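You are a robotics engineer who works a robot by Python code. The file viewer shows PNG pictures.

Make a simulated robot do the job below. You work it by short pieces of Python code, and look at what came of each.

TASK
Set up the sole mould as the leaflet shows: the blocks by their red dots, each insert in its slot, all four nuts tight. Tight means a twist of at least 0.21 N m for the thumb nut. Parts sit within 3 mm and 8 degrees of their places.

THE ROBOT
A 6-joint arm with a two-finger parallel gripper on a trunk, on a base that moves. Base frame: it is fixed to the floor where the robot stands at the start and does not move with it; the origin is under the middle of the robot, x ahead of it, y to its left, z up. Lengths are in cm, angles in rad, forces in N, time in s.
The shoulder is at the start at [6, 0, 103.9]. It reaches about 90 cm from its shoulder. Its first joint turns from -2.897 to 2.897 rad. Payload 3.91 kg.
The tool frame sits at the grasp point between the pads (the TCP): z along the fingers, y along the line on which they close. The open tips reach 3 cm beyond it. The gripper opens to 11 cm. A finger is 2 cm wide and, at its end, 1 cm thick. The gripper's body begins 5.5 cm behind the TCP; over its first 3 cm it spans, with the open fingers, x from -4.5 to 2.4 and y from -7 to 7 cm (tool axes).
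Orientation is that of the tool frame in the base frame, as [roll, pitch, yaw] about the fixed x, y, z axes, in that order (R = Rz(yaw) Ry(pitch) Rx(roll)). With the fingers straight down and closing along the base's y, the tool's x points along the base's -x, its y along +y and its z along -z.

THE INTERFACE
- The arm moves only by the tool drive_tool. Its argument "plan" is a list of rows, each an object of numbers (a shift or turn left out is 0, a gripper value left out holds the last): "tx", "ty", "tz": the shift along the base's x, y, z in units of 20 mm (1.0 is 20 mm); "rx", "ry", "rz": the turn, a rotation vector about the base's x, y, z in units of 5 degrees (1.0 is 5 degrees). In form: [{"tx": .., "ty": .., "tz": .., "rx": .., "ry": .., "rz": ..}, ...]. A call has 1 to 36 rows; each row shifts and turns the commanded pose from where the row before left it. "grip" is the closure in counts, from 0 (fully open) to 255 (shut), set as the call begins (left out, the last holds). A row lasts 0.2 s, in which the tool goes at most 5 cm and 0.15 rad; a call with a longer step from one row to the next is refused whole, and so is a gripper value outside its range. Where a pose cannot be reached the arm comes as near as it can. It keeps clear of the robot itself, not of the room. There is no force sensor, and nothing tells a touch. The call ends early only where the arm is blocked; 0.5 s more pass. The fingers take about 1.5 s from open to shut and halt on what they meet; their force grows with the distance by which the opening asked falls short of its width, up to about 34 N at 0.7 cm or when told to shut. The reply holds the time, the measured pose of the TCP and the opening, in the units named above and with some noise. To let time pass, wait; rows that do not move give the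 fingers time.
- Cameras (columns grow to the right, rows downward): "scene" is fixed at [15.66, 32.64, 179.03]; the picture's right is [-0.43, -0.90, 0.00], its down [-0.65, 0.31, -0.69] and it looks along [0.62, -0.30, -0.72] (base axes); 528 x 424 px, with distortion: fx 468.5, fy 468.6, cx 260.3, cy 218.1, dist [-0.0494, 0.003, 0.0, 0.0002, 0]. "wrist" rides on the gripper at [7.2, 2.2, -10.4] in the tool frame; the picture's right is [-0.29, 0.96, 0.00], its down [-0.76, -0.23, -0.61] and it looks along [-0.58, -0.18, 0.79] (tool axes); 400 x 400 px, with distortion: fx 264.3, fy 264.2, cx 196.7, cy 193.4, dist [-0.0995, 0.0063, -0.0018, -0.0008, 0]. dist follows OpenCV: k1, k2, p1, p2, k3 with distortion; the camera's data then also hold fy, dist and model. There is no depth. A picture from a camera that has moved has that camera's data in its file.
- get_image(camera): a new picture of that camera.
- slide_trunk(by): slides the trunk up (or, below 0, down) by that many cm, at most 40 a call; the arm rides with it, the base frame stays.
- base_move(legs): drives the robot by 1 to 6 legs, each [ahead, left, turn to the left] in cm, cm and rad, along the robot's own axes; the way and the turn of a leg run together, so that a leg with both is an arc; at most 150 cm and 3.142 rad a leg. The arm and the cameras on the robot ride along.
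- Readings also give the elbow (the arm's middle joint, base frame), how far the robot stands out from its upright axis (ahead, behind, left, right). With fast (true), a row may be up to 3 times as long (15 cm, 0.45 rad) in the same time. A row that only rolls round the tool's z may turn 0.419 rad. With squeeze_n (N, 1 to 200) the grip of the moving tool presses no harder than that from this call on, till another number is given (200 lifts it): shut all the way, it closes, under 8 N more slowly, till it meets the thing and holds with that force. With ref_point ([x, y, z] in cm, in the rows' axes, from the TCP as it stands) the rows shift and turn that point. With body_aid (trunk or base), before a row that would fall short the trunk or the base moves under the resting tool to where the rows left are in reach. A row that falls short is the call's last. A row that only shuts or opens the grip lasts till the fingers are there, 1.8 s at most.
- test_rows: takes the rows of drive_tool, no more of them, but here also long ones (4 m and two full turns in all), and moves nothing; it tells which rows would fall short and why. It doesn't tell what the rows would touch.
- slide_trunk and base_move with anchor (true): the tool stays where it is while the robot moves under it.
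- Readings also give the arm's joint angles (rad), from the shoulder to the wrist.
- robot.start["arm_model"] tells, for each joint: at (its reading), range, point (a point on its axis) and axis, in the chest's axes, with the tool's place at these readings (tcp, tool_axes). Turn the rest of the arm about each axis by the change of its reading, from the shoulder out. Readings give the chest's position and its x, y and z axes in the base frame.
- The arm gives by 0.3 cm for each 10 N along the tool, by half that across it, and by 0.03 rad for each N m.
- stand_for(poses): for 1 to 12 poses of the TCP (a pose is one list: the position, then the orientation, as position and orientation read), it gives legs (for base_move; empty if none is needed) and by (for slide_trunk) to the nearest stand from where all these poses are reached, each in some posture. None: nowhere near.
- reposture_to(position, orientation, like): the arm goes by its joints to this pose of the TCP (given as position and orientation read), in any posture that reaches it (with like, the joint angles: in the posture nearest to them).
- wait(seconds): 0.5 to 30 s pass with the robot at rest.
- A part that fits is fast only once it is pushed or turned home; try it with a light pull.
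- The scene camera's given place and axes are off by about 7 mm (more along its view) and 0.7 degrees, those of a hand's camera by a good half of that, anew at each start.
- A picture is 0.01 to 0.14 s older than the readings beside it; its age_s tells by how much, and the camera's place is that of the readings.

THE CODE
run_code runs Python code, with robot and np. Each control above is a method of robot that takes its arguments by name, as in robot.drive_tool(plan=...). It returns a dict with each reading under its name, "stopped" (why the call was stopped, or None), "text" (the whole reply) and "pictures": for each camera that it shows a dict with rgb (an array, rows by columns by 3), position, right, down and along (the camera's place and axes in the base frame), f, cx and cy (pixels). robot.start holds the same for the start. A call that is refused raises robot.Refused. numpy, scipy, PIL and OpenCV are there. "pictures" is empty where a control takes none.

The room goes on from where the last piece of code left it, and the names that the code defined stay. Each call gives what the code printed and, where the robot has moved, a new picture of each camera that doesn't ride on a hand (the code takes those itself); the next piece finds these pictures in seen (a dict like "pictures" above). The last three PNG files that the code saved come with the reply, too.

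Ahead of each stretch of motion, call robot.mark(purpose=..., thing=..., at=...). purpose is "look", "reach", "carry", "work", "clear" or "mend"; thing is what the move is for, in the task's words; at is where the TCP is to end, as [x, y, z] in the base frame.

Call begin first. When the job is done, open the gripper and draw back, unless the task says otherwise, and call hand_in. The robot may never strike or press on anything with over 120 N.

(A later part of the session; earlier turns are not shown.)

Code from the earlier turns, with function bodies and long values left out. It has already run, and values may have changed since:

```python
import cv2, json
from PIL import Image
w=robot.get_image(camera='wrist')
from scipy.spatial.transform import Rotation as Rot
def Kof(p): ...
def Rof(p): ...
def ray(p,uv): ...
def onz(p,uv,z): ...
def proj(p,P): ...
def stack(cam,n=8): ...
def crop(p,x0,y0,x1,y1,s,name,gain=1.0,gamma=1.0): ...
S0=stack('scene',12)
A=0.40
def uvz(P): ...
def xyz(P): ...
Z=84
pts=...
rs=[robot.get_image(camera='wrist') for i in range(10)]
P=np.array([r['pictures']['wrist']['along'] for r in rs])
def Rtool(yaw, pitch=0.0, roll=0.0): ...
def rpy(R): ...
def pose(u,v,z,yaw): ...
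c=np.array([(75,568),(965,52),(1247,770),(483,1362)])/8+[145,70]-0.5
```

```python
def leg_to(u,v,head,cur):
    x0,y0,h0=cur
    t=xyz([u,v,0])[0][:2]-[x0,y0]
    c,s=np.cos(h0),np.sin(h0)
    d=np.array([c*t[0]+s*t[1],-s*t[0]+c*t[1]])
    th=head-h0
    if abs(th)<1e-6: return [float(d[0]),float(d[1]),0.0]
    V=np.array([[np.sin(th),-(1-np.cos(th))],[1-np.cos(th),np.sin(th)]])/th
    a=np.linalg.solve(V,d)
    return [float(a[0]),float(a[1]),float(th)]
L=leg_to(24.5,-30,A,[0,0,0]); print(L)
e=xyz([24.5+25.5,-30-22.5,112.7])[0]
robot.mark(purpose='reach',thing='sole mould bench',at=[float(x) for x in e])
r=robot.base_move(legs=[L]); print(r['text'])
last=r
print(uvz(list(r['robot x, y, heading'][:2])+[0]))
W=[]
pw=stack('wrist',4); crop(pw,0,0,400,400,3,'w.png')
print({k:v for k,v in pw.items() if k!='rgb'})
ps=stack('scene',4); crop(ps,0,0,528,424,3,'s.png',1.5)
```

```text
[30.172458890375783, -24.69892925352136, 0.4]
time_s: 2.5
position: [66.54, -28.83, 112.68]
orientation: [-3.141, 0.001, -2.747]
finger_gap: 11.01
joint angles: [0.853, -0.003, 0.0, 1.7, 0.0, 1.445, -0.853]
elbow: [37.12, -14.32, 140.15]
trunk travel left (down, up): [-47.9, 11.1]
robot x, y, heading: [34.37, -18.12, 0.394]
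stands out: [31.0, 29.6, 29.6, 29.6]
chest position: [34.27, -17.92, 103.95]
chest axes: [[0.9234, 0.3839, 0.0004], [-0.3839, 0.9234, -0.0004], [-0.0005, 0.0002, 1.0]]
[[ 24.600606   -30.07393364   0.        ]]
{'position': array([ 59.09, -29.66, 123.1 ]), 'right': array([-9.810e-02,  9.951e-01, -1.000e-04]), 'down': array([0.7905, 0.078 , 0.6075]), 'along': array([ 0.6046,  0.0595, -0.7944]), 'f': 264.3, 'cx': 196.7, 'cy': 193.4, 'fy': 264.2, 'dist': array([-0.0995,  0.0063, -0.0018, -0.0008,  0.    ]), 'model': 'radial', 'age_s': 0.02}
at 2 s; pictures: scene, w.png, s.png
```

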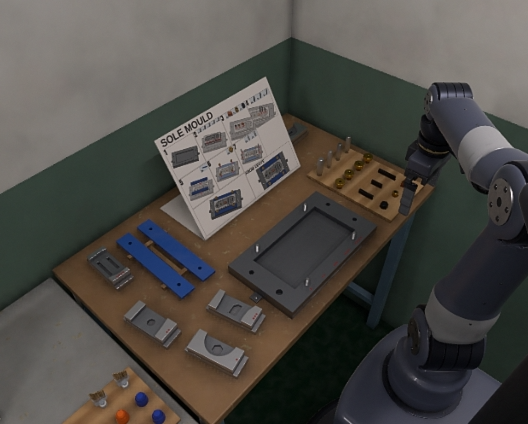

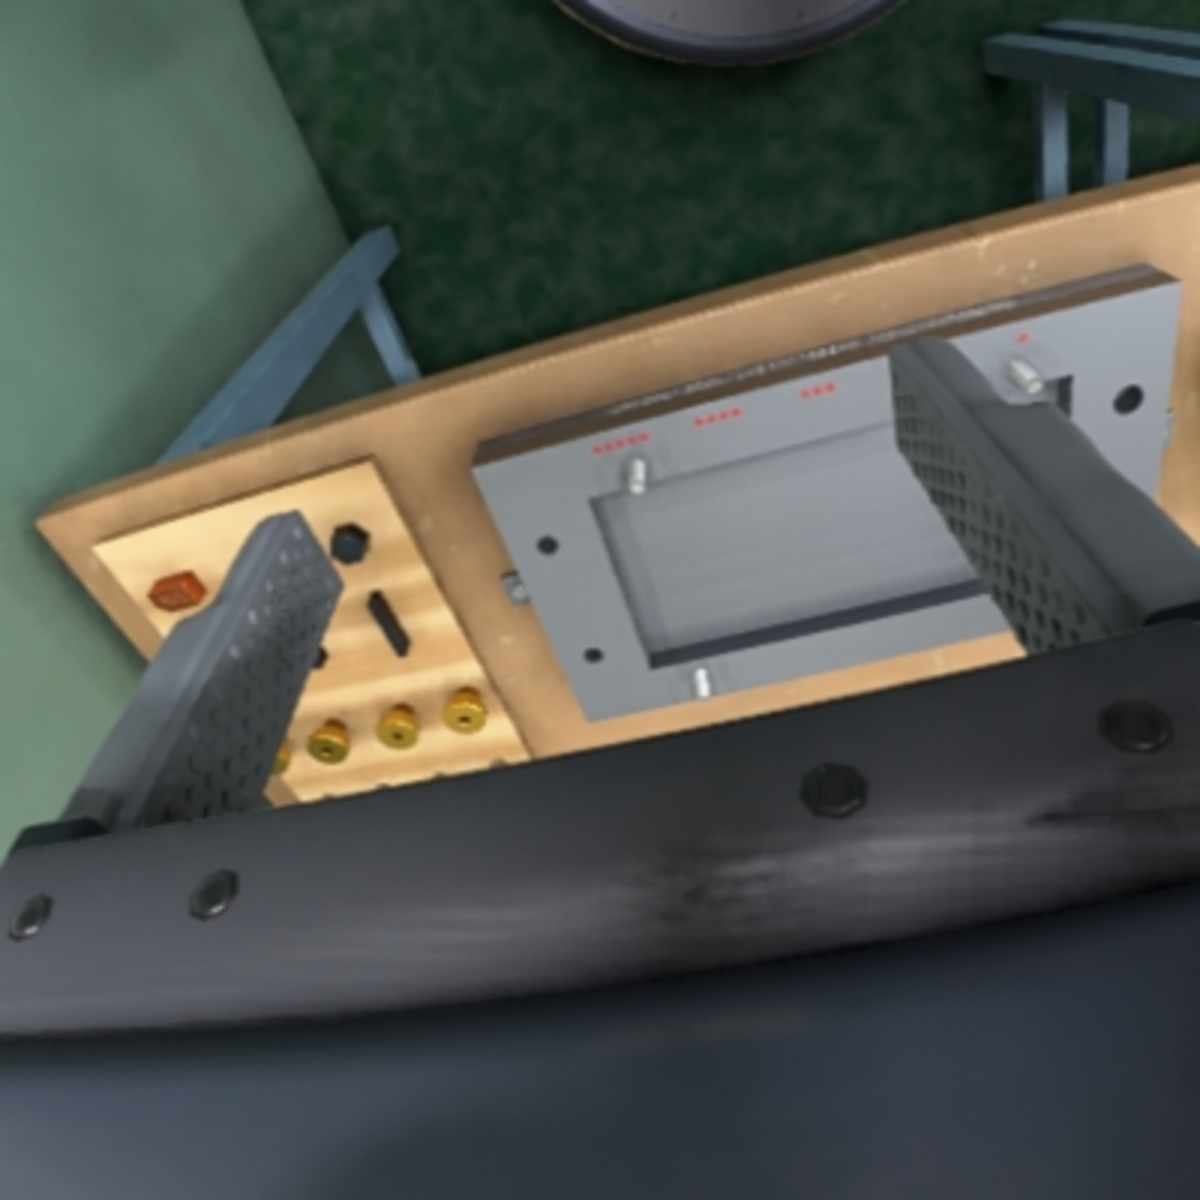

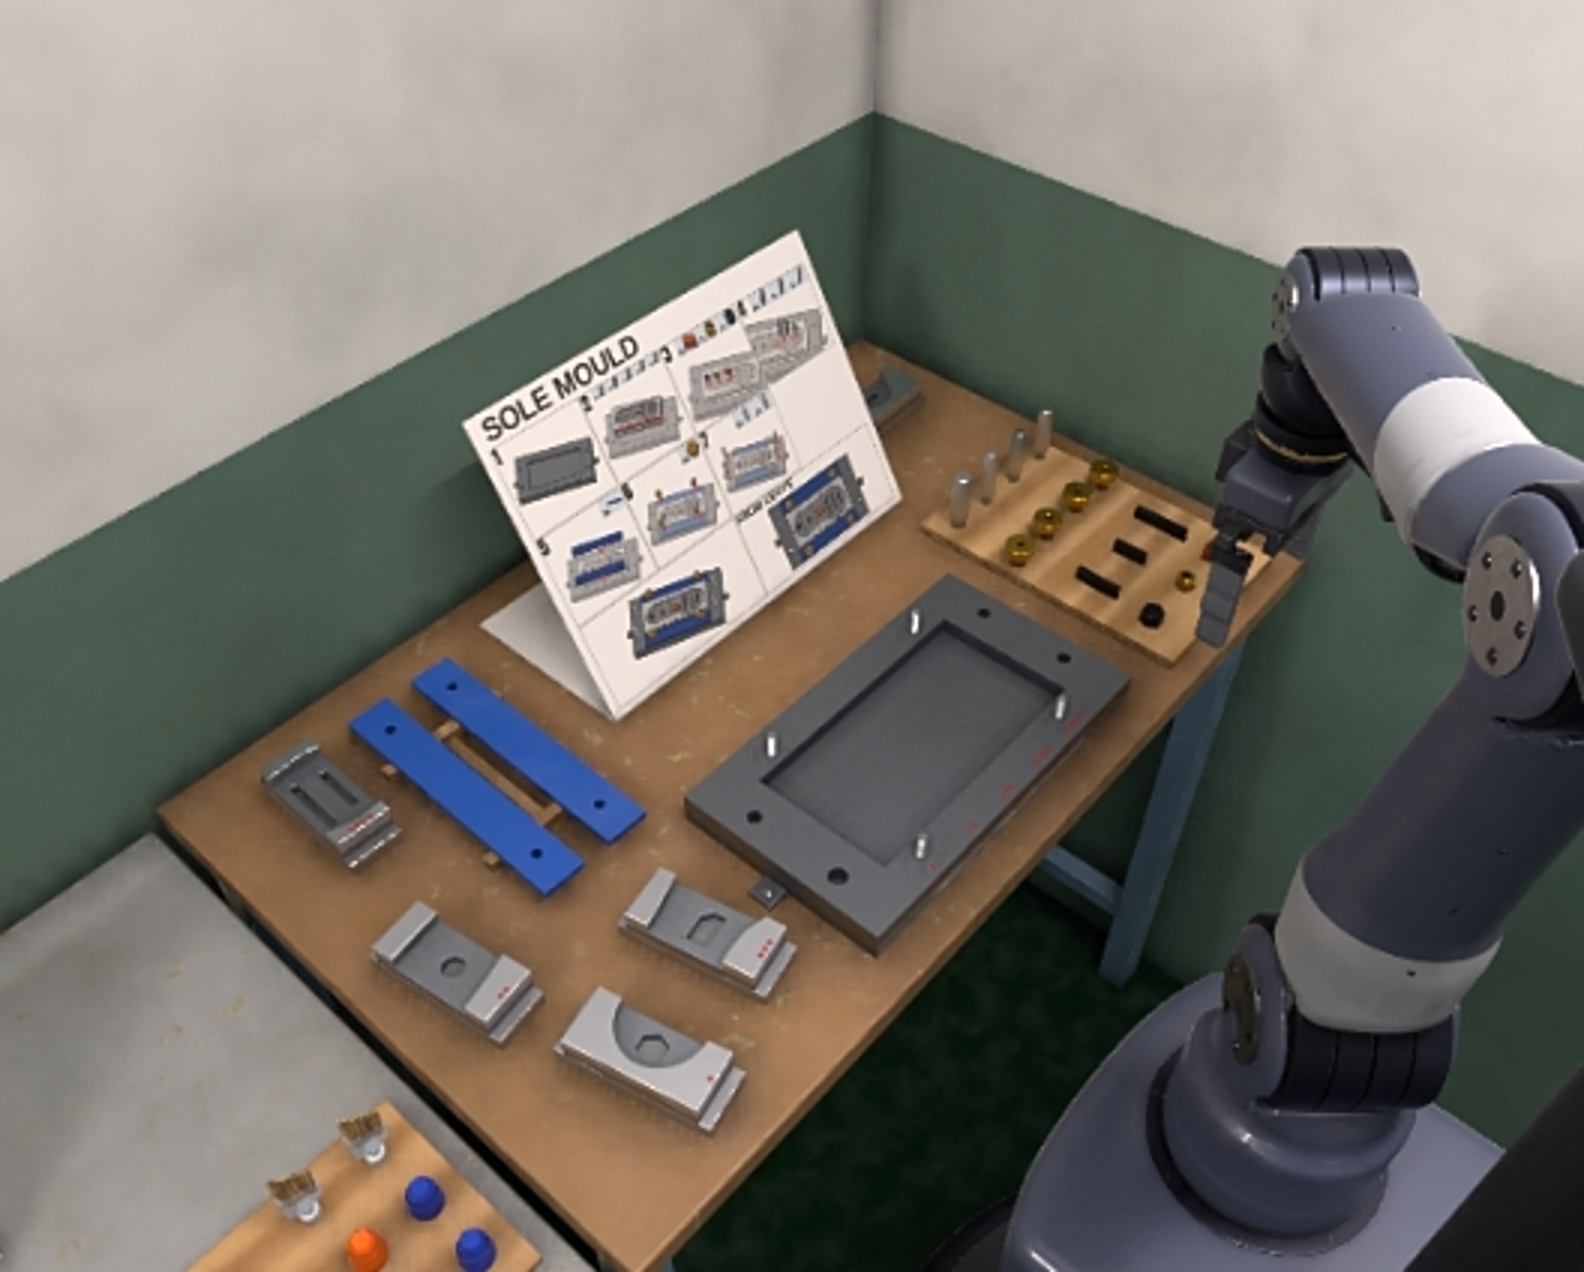

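```python
def tri(obs):
    M=np.zeros((3,3)); b=np.zeros(3)
    for p,px in obs:
        d=ray(p,[px])[0]; o=np.array(p['position']); Q=np.eye(3)-np.outer(d,d); M+=Q; b+=Q@o
    X=np.linalg.solve(M,b)
    return X,[float(np.linalg.norm(proj(p,X)[0]-px).round(2)) for p,px in obs]
sc=lambda x,y:(x/9+220-.5,y/9+180-.5)
wc=lambda x,y:(x/3-.5,y/3-.5)
for n,a,b in [('hBR',sc(972,218),wc(593,655)),('hFR',sc(1212,354),wc(547,545)),('hFL',sc(533,1008),wc(1129,399)),('cFR',sc(1415,412),wc(472,467)),('cBR',sc(866,100),wc(587,722)),('cFL',sc(655,1195),wc(1179,280)),('tab',(435.5,185.5),wc(35,522))]:
    X,e=tri([(S0,a),(pw,b)]); print(n,uvz(X).round(2),e)
print(uvz(onz(S0,[wc(1130,1035),wc(1200,985),wc(1060,1120),wc(1020,1200),wc(1005,1260),wc(1500,1150)],87.4)).round(1))
W.append(pw)
```

```text
hBR [[ 76.54 -60.66  84.5 ]] [1.04, 1.52]
hFR [[ 67.44 -60.73  84.4 ]] [0.9, 1.41]
hFL [[ 67.21 -27.66  85.08]] [0.92, 1.38]
cFR [[ 61.51 -63.17  83.95]] [0.72, 1.18]
cBR [[ 82.42 -62.88  84.57]] [1.28, 1.8]
cFL [[ 61.17 -25.37  84.89]] [1.04, 1.64]
tab [[ 59.38 -98.58  76.12]] [0.85, 1.25]
[[ 41.3 -29.7  87.4]
 [ 39.6 -36.6  87.4]
 [ 41.5 -20.9  87.4]
 [ 40.3 -14.5  87.4]
 [ 38.7 -10.6  87.4]
 [ 17.4 -38.9  87.4]]
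at 2 s; pictures: none, as the robot has not moved
```

```python
p0=robot.start['pictures']['scene']
# nominal hand-eye from first wrist picture
def Rof_rpy(o): return Rot.from_euler('xyz',o).as_matrix()
R_start=np.diag([-1.,1,-1])
pw0=w['pictures']['wrist']
HE_R=(Rof(pw0)@R_start)   # rows: cam axes in tool frame
print(HE_R, R_start.T@(pw0['position']-np.array([25.59,-22.48,112.7])))
print(Rof(pw)@Rof_rpy(last['orientation']), Rof_rpy(last['orientation']).T@(pw['position']-last['position']))
HE_t=np.array([7.2,2.2,-10.4])
def camfor(pos,R):
    Rc=HE_R@R.T
    return dict(position=np.array(pos)+R@HE_t,right=Rc[0],down=Rc[1],along=Rc[2],f=264.3,fy=264.2,cx=196.7,cy=193.4,dist=pw0['dist'])
c=np.array([(75,568),(965,52),(1247,770),(483,1362)])/8+[145,70]-0.5
LB=onz(S0,c[2:],82); print(uvz(LB))
for z in (106,107,108,109): print(uvz(onz(S0,c[:2],z)).round(1).tolist())
LT=onz(S0,c[:2],108.3)
LC=np.r_[LT,LB]
occ=np.zeros((400,400),np.uint8)
cv2.fillPoly(occ,[np.array([(0,290),(20,275),(58,207),(90,171),(100,170),(115,194),(86,269),(343,218),(297,150),(296,116),(315,112),(355,135),(400,180),(400,400),(0,400)])],1)
def simview(pos,R,pts,name='sim.png'):
    im=np.full((400,400,3),255,np.uint8); im[occ>0]=80
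    for P in pts:
        q=proj(camfor(pos,R),P); cv2.polylines(im,[q.round().astype(np.int32)],True,(255,0,0),1)
    return im
ims=[]
for (u,v,z,pit,yaw) in [(84,-49,110,45,0),(86,-50,109,50,0.15),(84,-47,112,45,0.2),(86,-52,108,50,0),(88,-52,108,55,0),(85,-54,109,50,0.1)]:
    ims.append(simview(xyz([u,v,z])[0],Rtool(yaw,np.radians(pit)),[LC]))
Image.fromarray(np.vstack([np.hstack(ims[:3]),np.hstack(ims[3:])])).save('sim.png')
```

```text
[[-2.90782391e-01  9.56789022e-01  6.06752651e-04]
 [-7.59102361e-01 -2.30316364e-01 -6.08866141e-01]
 [-5.82416694e-01 -1.77508140e-01  7.93272749e-01]] [  7.21   2.25 -10.34]
[[-2.92012487e-01  9.56414492e-01 -1.62785822e-04]
 [-7.60338560e-01 -2.32249824e-01 -6.06584943e-01]
 [-5.80184438e-01 -1.77006606e-01  7.95018666e-01]] [  7.18614673   2.09162245 -10.4284328 ]
[[ 94.24136752 -70.89131624  82.        ]
 [ 94.38333242 -28.85568546  82.        ]]
[[112.0, -30.4, 106.0], [111.9, -73.6, 106.0]]
[[110.8, -29.7, 107.0], [110.7, -72.3, 107.0]]
[[109.7, -28.9, 108.0], [109.5, -70.9, 108.0]]
[[108.5, -28.2, 109.0], [108.4, -69.6, 109.0]]
at 2 s; pictures: sim.png
```

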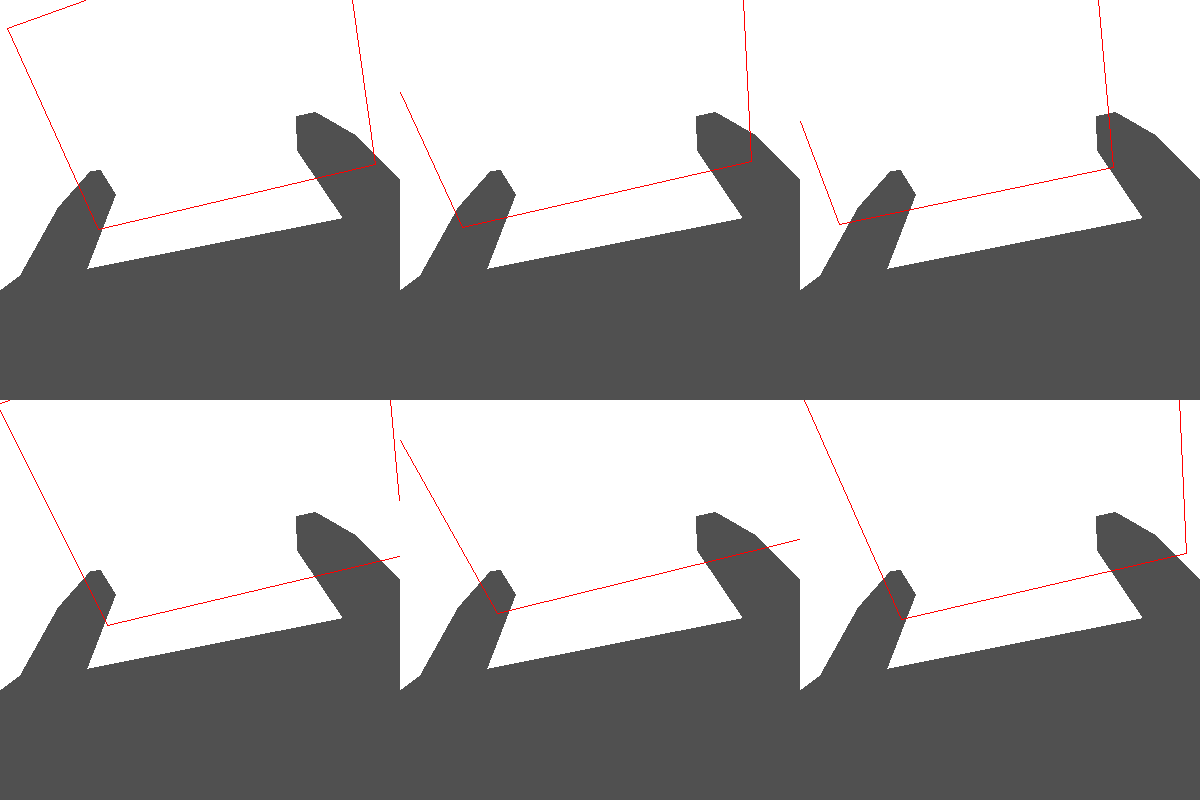

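```python
def smooth_rows(way,vmax=4.6,wmax=0.14,ease=2):
    """way: list of (pos,R). Rounded-corner polyline, returns list of (pos,R) samples."""
    segs=[]
    for (p0,R0),(p1,R1) in zip(way[:-1],way[1:]):
        d=np.linalg.norm(np.array(p1)-p0); rv=Rot.from_matrix(R1@R0.T).as_rotvec()
        segs.append((np.array(p0,float),np.array(p1,float),R0,rv,max(d/vmax,np.linalg.norm(rv)/wmax,1e-6)))
    T=sum(s[4] for s in segs)
    n=max(1,int(np.ceil(T+ (ease if T>1.5 else (1 if T>0.35 else 0)))))
    k=np.arange(n)
    wgt=np.minimum(1,np.minimum((k+1)/(ease+1),(n-k)/(ease+1)))
    while (wgt/wgt.sum()*T).max()>1.0+1e-9:
        n+=1;k=np.arange(n); wgt=np.minimum(1,np.minimum((k+1)/(ease+1),(n-k)/(ease+1)))
    ts=np.cumsum(wgt)/wgt.sum()*T
    out=[]
    for t in ts:
        for i,s in enumerate(segs):
            if t<=s[4]+1e-9 or i==len(segs)-1:
                f=min(1,t/s[4]); out.append((s[0]+(s[1]-s[0])*f,Rot.from_rotvec(s[3]*f).as_matrix()@s[2])); break
            t-=s[4]
    return out
def to_plan(start,samples):
    plan=[];p,R=start
    for q,Q in samples:
        d=(q-p)/2.0; rv=np.degrees(Rot.from_matrix(Q@R.T).as_rotvec())/5
        plan.append(dict(tx=float(d[0]),ty=float(d[1]),tz=float(d[2]),rx=float(rv[0]),ry=float(rv[1]),rz=float(rv[2]))); p,R=q,Q
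    return plan
def meas(r): return np.array(r['position'],float),Rof_rpy(r['orientation'])
CMD=meas(last)
def U(u,v,z): return xyz([u,v,z])[0]
def show(r):
    p,R=meas(r); e=Rot.from_matrix(R@CMD[1].T).as_rotvec()
    print('t',r['time_s'],'uvz',uvz(p)[0].round(2),'err',(uvz(p)[0]-uvz(CMD[0])[0]).round(2),'rot err',uvz(e)[0].round(4),'gap',r['finger_gap'],'q',r['joint angles'],'stopped',r['stopped'])
def drive(samples,test=False,**kw):
    global CMD,last
    plan=to_plan(CMD,samples)
    if test:
        print(len(plan),robot.test_rows(plan=plan)['text']); return
    r=robot.drive_tool(plan=plan,**kw); last=r
    CMD=samples[-1]; show(r)
    if r['stopped']: print(r['text'])
    return r
def go(way,test=False,vmax=4.6,wmax=0.14,ease=2,**kw):
    return drive(smooth_rows([CMD]+list(way),vmax,wmax,ease),test,**kw)
def mark(purpose,thing,p): robot.mark(purpose=purpose,thing=thing,at=[float(x) for x in p])
ims=[]
for (u,v,z,pit,yaw) in [(84,-50,108,38,0),(85,-50,106,40,0.05),(86,-50,105,40,0.05),(84,-50,105,42,0.05),(86,-50,107,36,0.05),(86,-50,103,45,0.05)]:
    ims.append(simview(xyz([u,v,z])[0],Rtool(yaw,np.radians(pit)),[LC]))
Image.fromarray(np.vstack([np.hstack(ims[:3]),np.hstack(ims[3:])])).save('sim.png')
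go([(U(85,-50,106),Rtool(0.05,np.radians(40)))],test=True)
```

```text
10 every row is in reach
at 2 s; pictures: scene, sim.png
```

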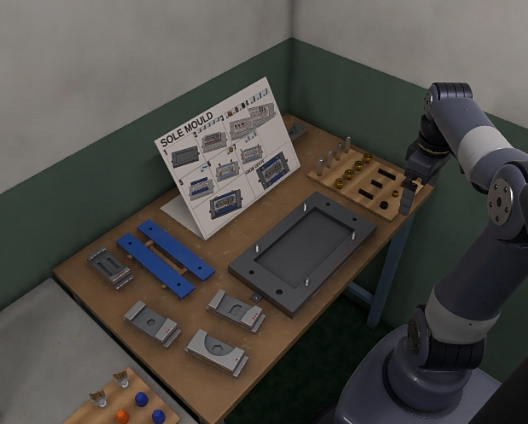

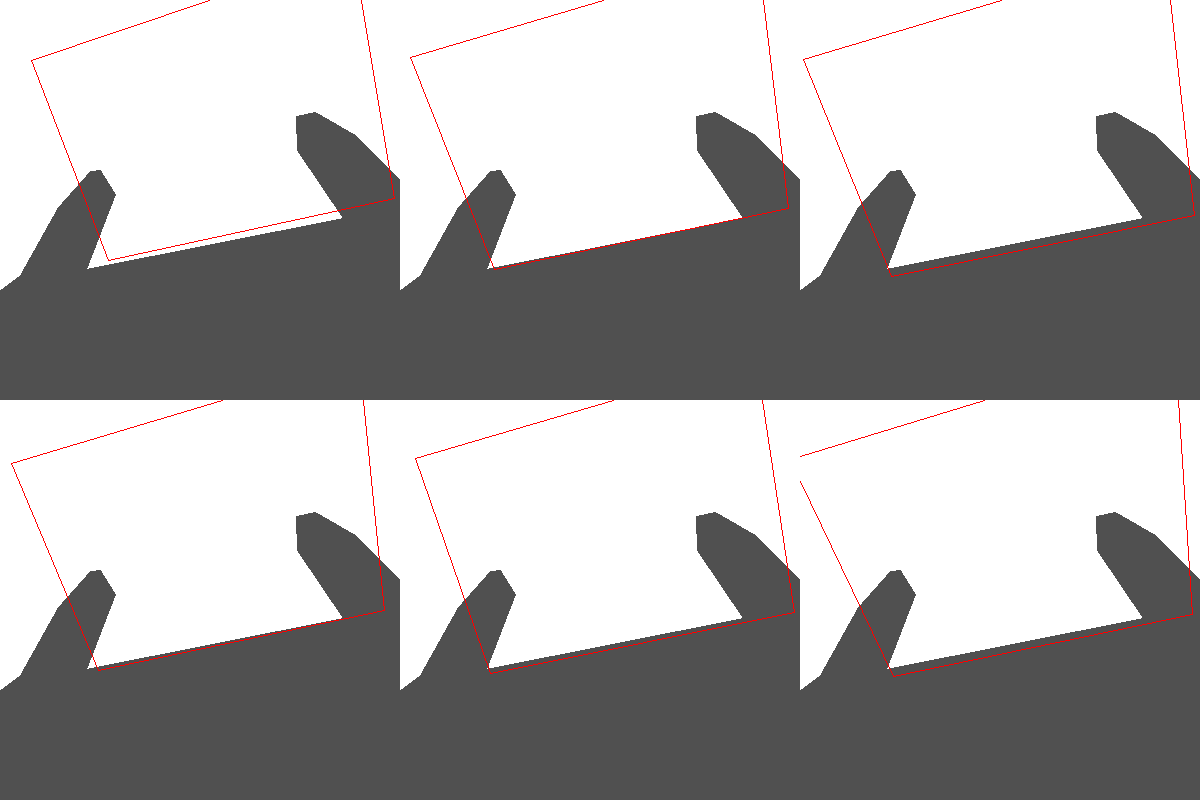

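```python
tp=U(86,-52.5,106); tR=Rtool(0.05,np.radians(40))
mark('look','leaflet',tp)
r=go([(tp,tR)])
def snap(n=5,tag=''):
    p=stack('wrist',n); p['read']=meas(last); p['cmd']=CMD; p['gap']=last['finger_gap']; p['tag']=tag; p['q']=last['joint angles']; W.append(p); return p
p=snap(12,'leaflet')
print(r['text']); print(r['pictures'].keys())
def rectify(p,c00,ex,ey,w,h,s,name,gain=1.0):
    X,Y=np.meshgrid(np.arange(int(w*s))/s,np.arange(int(h*s))/s)
    P=np.array(c00)+X[...,None]*ex+Y[...,None]*ey
    Pc=(P.reshape(-1,3)-p['position'])@Rof(p).T
    x=Pc[:,0]/Pc[:,2]; y=Pc[:,1]/Pc[:,2]; k1,k2,p1,p2,_=p['dist']; r2=x*x+y*y; f=1+k1*r2+k2*r2*r2
    xd=x*f+2*p1*x*y+p2*(r2+2*x*x); yd=y*f+p1*(r2+2*y*y)+2*p2*x*y
    mx=(xd*p['f']+p['cx']).reshape(X.shape).astype(np.float32); my=(yd*p['fy']+p['cy']).reshape(X.shape).astype(np.float32)
    im=cv2.remap(p['rgb'].astype(np.float32),mx,my,cv2.INTER_CUBIC)
    im=np.clip(im*gain,0,255).astype(np.uint8)
    if name: Image.fromarray(im).save(name)
    return im
ex=(LC[1]-LC[0]); ex/=np.linalg.norm(ex); ey=LC[3]-LC[0]; ey-=ex*(ey@ex); ey/=np.linalg.norm(ey)
rectify(p,LC[0]-ex-ey,ex,ey,44,32,38,'a.png')
crop(p,0,0,400,400,3,'w.png')
```

```text
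t 5.0 uvz [ 86.15 -52.64 105.91] err [ 0.15 -0.14 -0.09] rot err [0.001  0.0042 0.0006] gap 11.01 q [0.499, 0.593, 0.0, 1.321, 0.56, 0.693, -0.895] stopped None
time_s: 5.0
position: [99.85, -14.94, 105.91]
orientation: [3.14, 0.694, -2.692]
finger_gap: 11.01
joint angles: [0.499, 0.593, 0.0, 1.321, 0.56, 0.693, -0.895]
elbow: [57.93, -17.72, 135.79]
joints allow a turn about the tool's z of: [3.84, -2.094]
trunk travel left (down, up): [-47.9, 11.1]
robot x, y, heading: [34.37, -18.12, 0.394]
stands out: [64.8, 29.6, 29.6, 29.7]
chest position: [34.44, -17.93, 103.88]
chest axes: [[0.9235, 0.3836, -0.0008], [-0.3836, 0.9235, 0.0001], [0.0008, 0.0002, 1.0]]
dict_keys([])
at 5 s; pictures: scene, a.png, w.png
```

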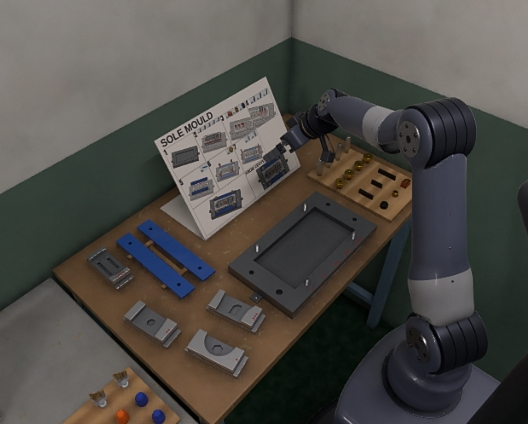

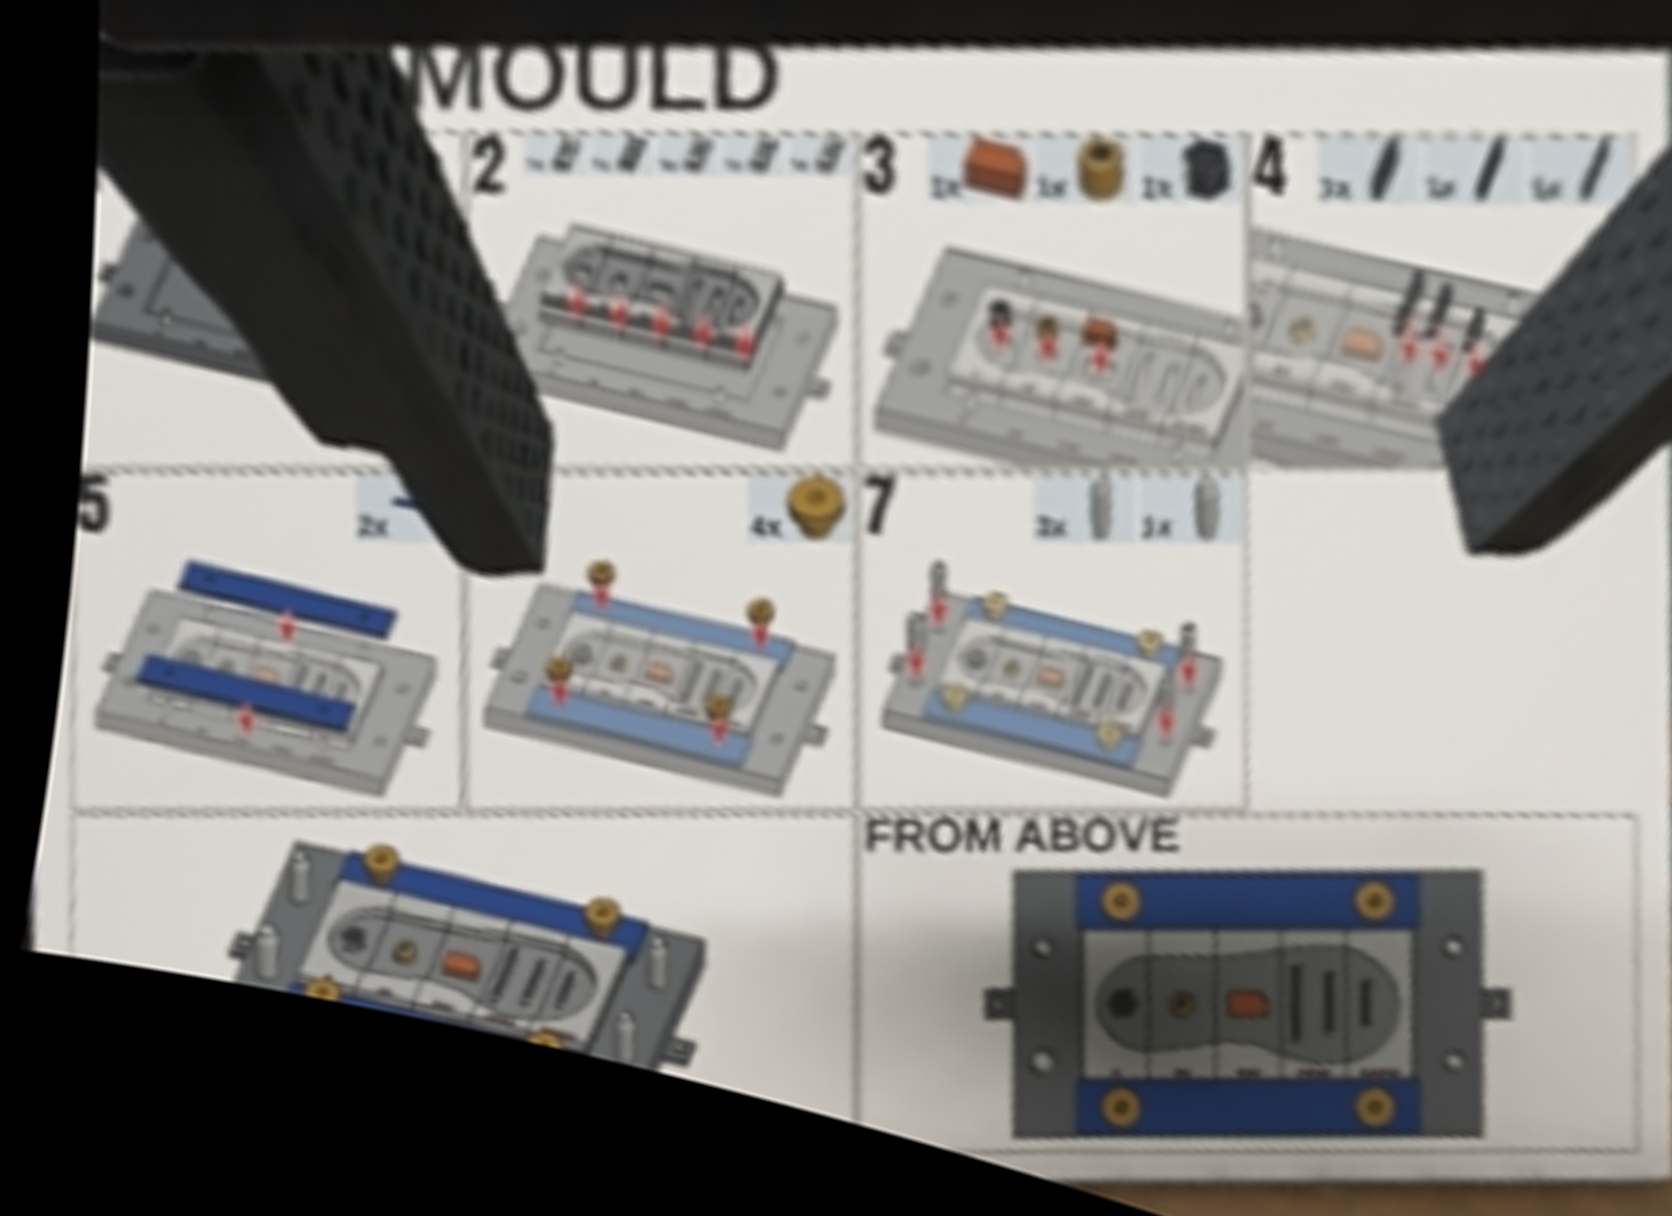

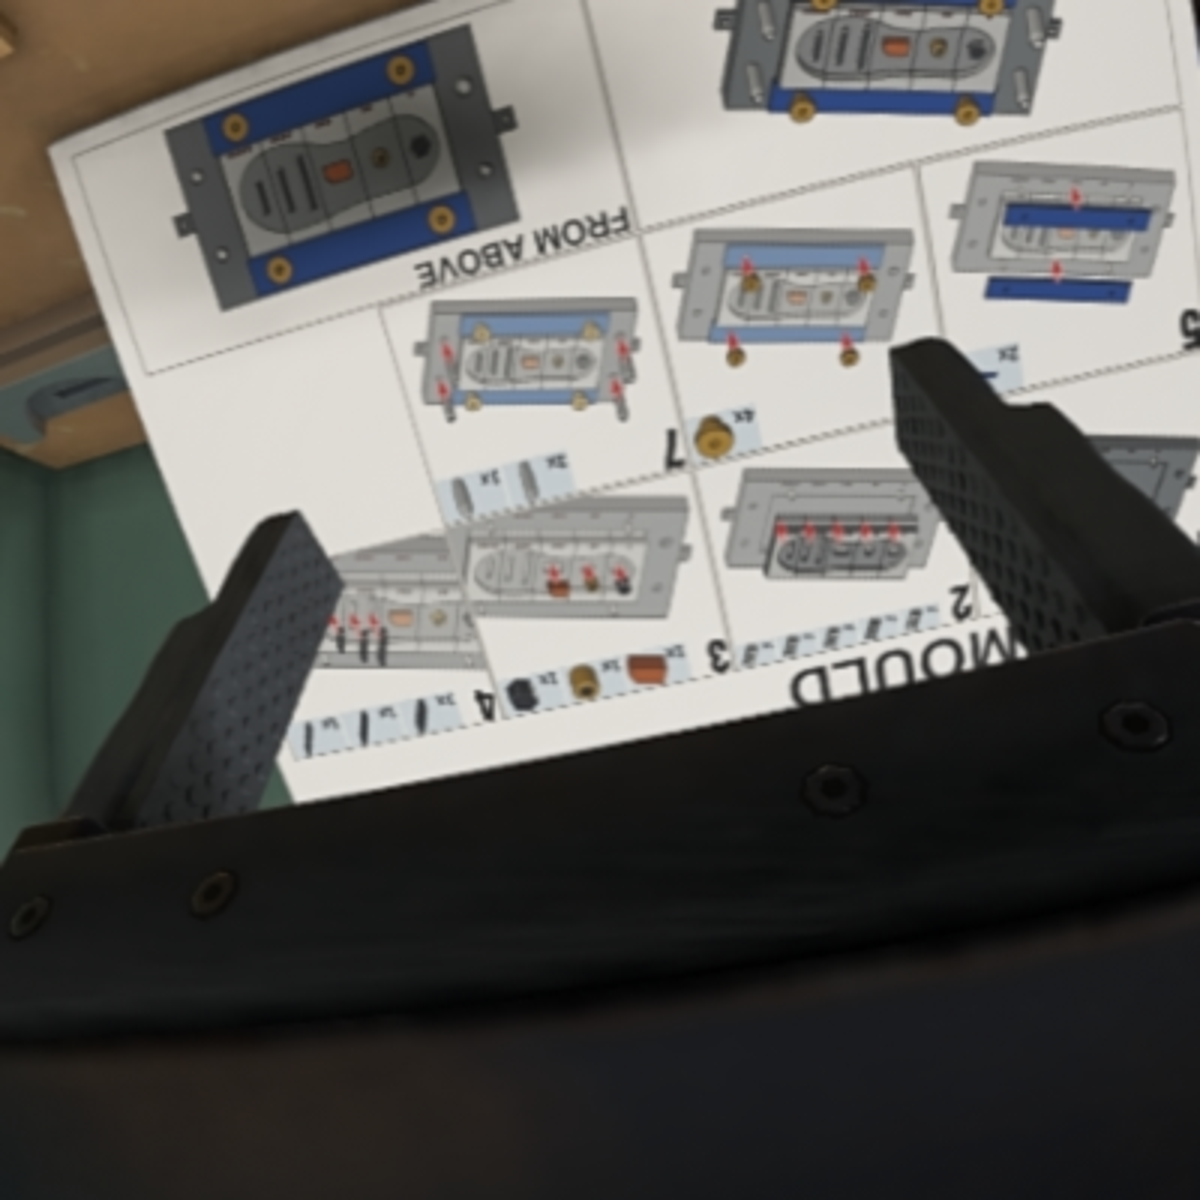

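```python
pL=p
o=LC[0]-ex-ey
rectify(pL,o+ex*25.3+ey*22.3,ex,ey,15,8.2,105,'a.png',1.7)
rectify(pL,o+ex*22.3+ey*3,ex,ey,21,10,75,'b.png',1.1)
rectify(pL,o+ex*1.5+ey*12,ex,ey,32,17,50,'c.png',1.1)
```

```text
at 5 s; pictures: a.png, b.png, c.png
```

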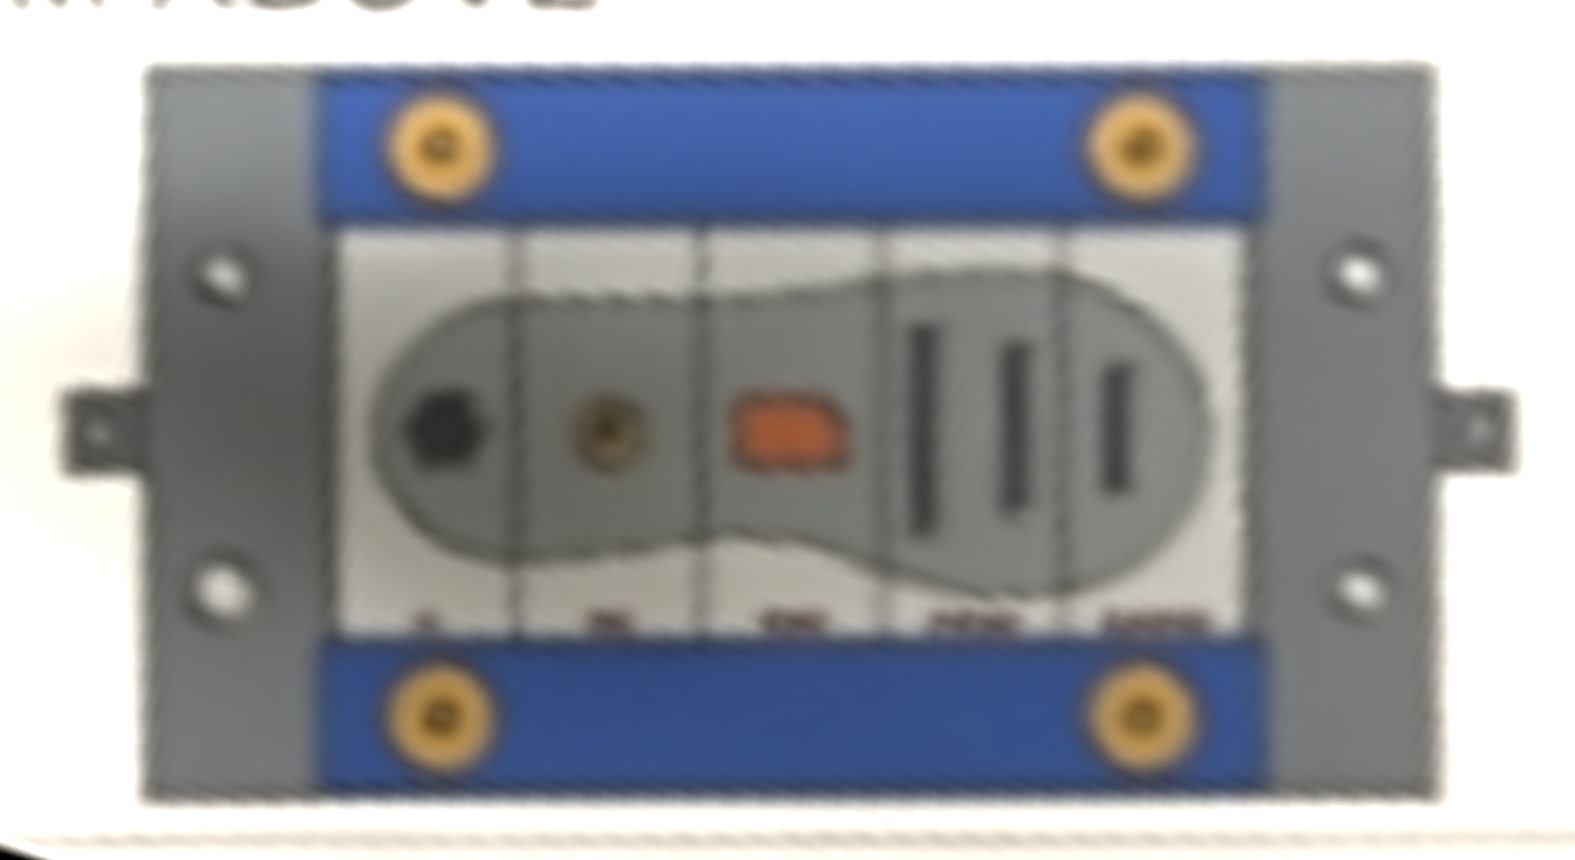

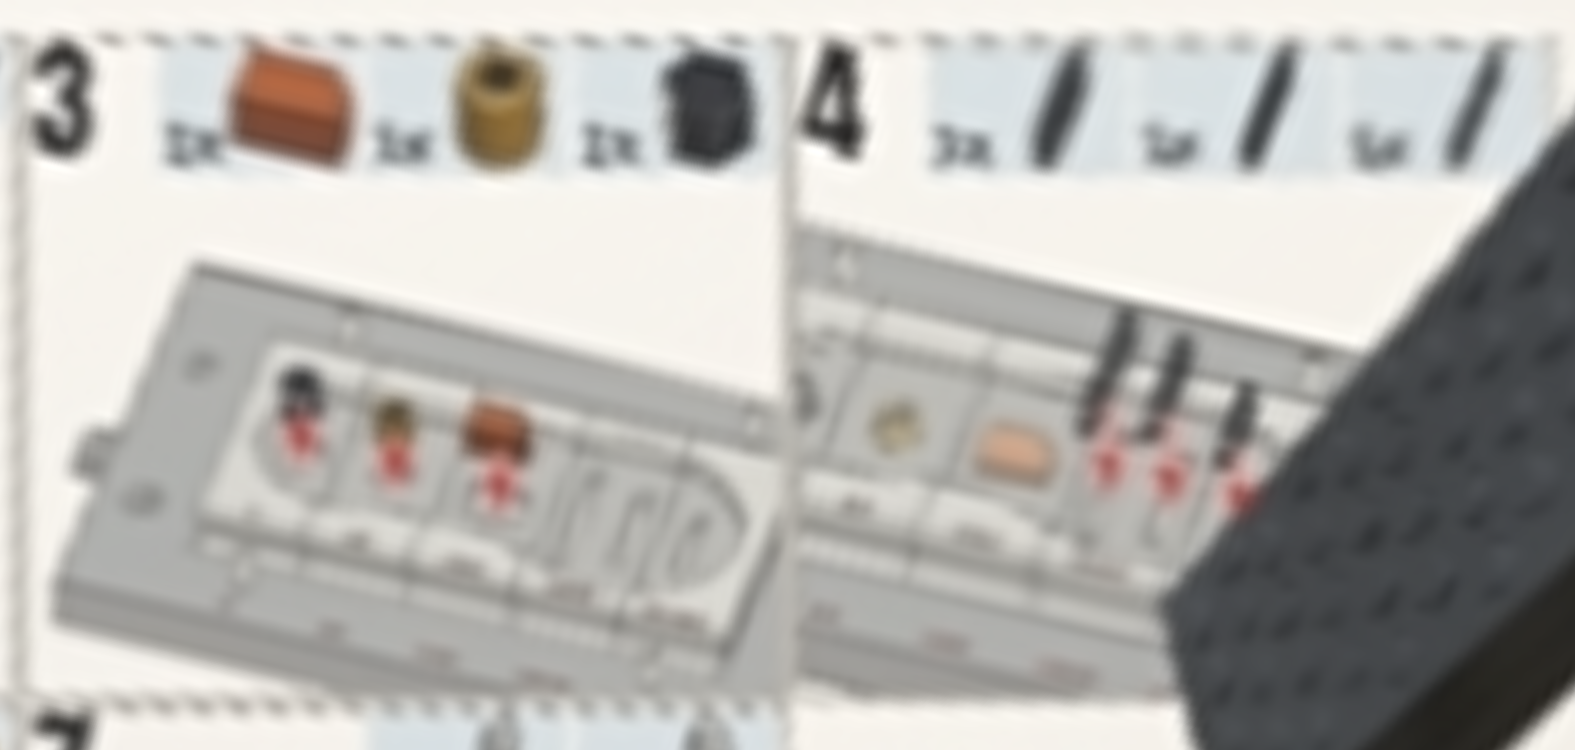

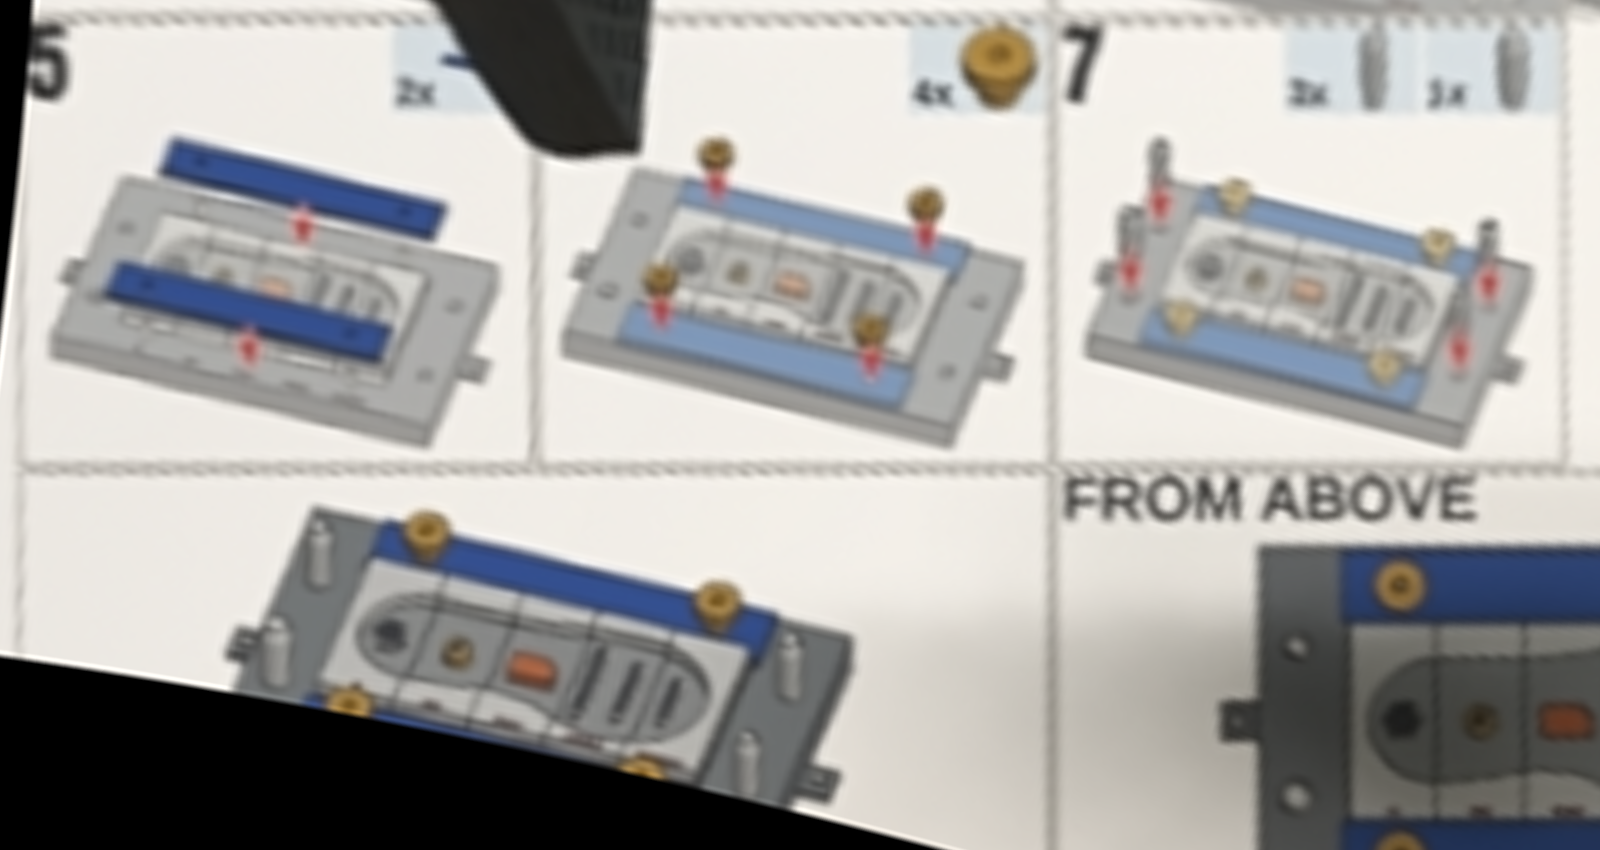

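```python
mark('reach','block 1 (one red dot)',U(66,-7.5,96))
r=go([(U(67,-41,102),Rtool(0.0))])
p=snap(6,'frame0'); crop(p,0,0,400,290,4,'a.png')
r=go([(U(65,-8.5,98),Rtool(0.26))])
p=snap(6,'b1 high'); crop(p,0,0,400,290,4,'b.png')
for p in W[-2:]:
    print(Rof(p)@p['read'][1], p['read'][1].T@(p['position']-p['read'][0]))
```

```text
t 6.8 uvz [ 67.04 -41.06 101.87] err [ 0.04 -0.06 -0.13] rot err [-0.0036  0.     -0.0044] gap 11.01 q [0.286, 0.326, 0.0, 1.681, -0.003, 1.131, -0.29] stopped None
t 9.8 uvz [65.09 -8.61 98.07] err [ 0.09 -0.11  0.07] rot err [-0.0047 -0.0002 -0.0004] gap 11.01 q [-0.562, 0.445, 0.0, 1.655, -0.003, 1.044, 0.298] stopped None
[[-2.87327184e-01  9.57832490e-01 -1.03889944e-04]
 [-7.60484719e-01 -2.28193441e-01 -6.07939755e-01]
 [-5.82328156e-01 -1.74598611e-01  7.93983150e-01]] [  7.1889906    2.18410781 -10.52791467]
[[-0.29093669  0.95673935 -0.00237813]
 [-0.75809857 -0.23204654 -0.60945956]
 [-0.58364578 -0.17551129  0.79281359]] [  7.15016176   2.13555216 -10.37277223]
at 10 s; pictures: scene, a.png, b.png
```

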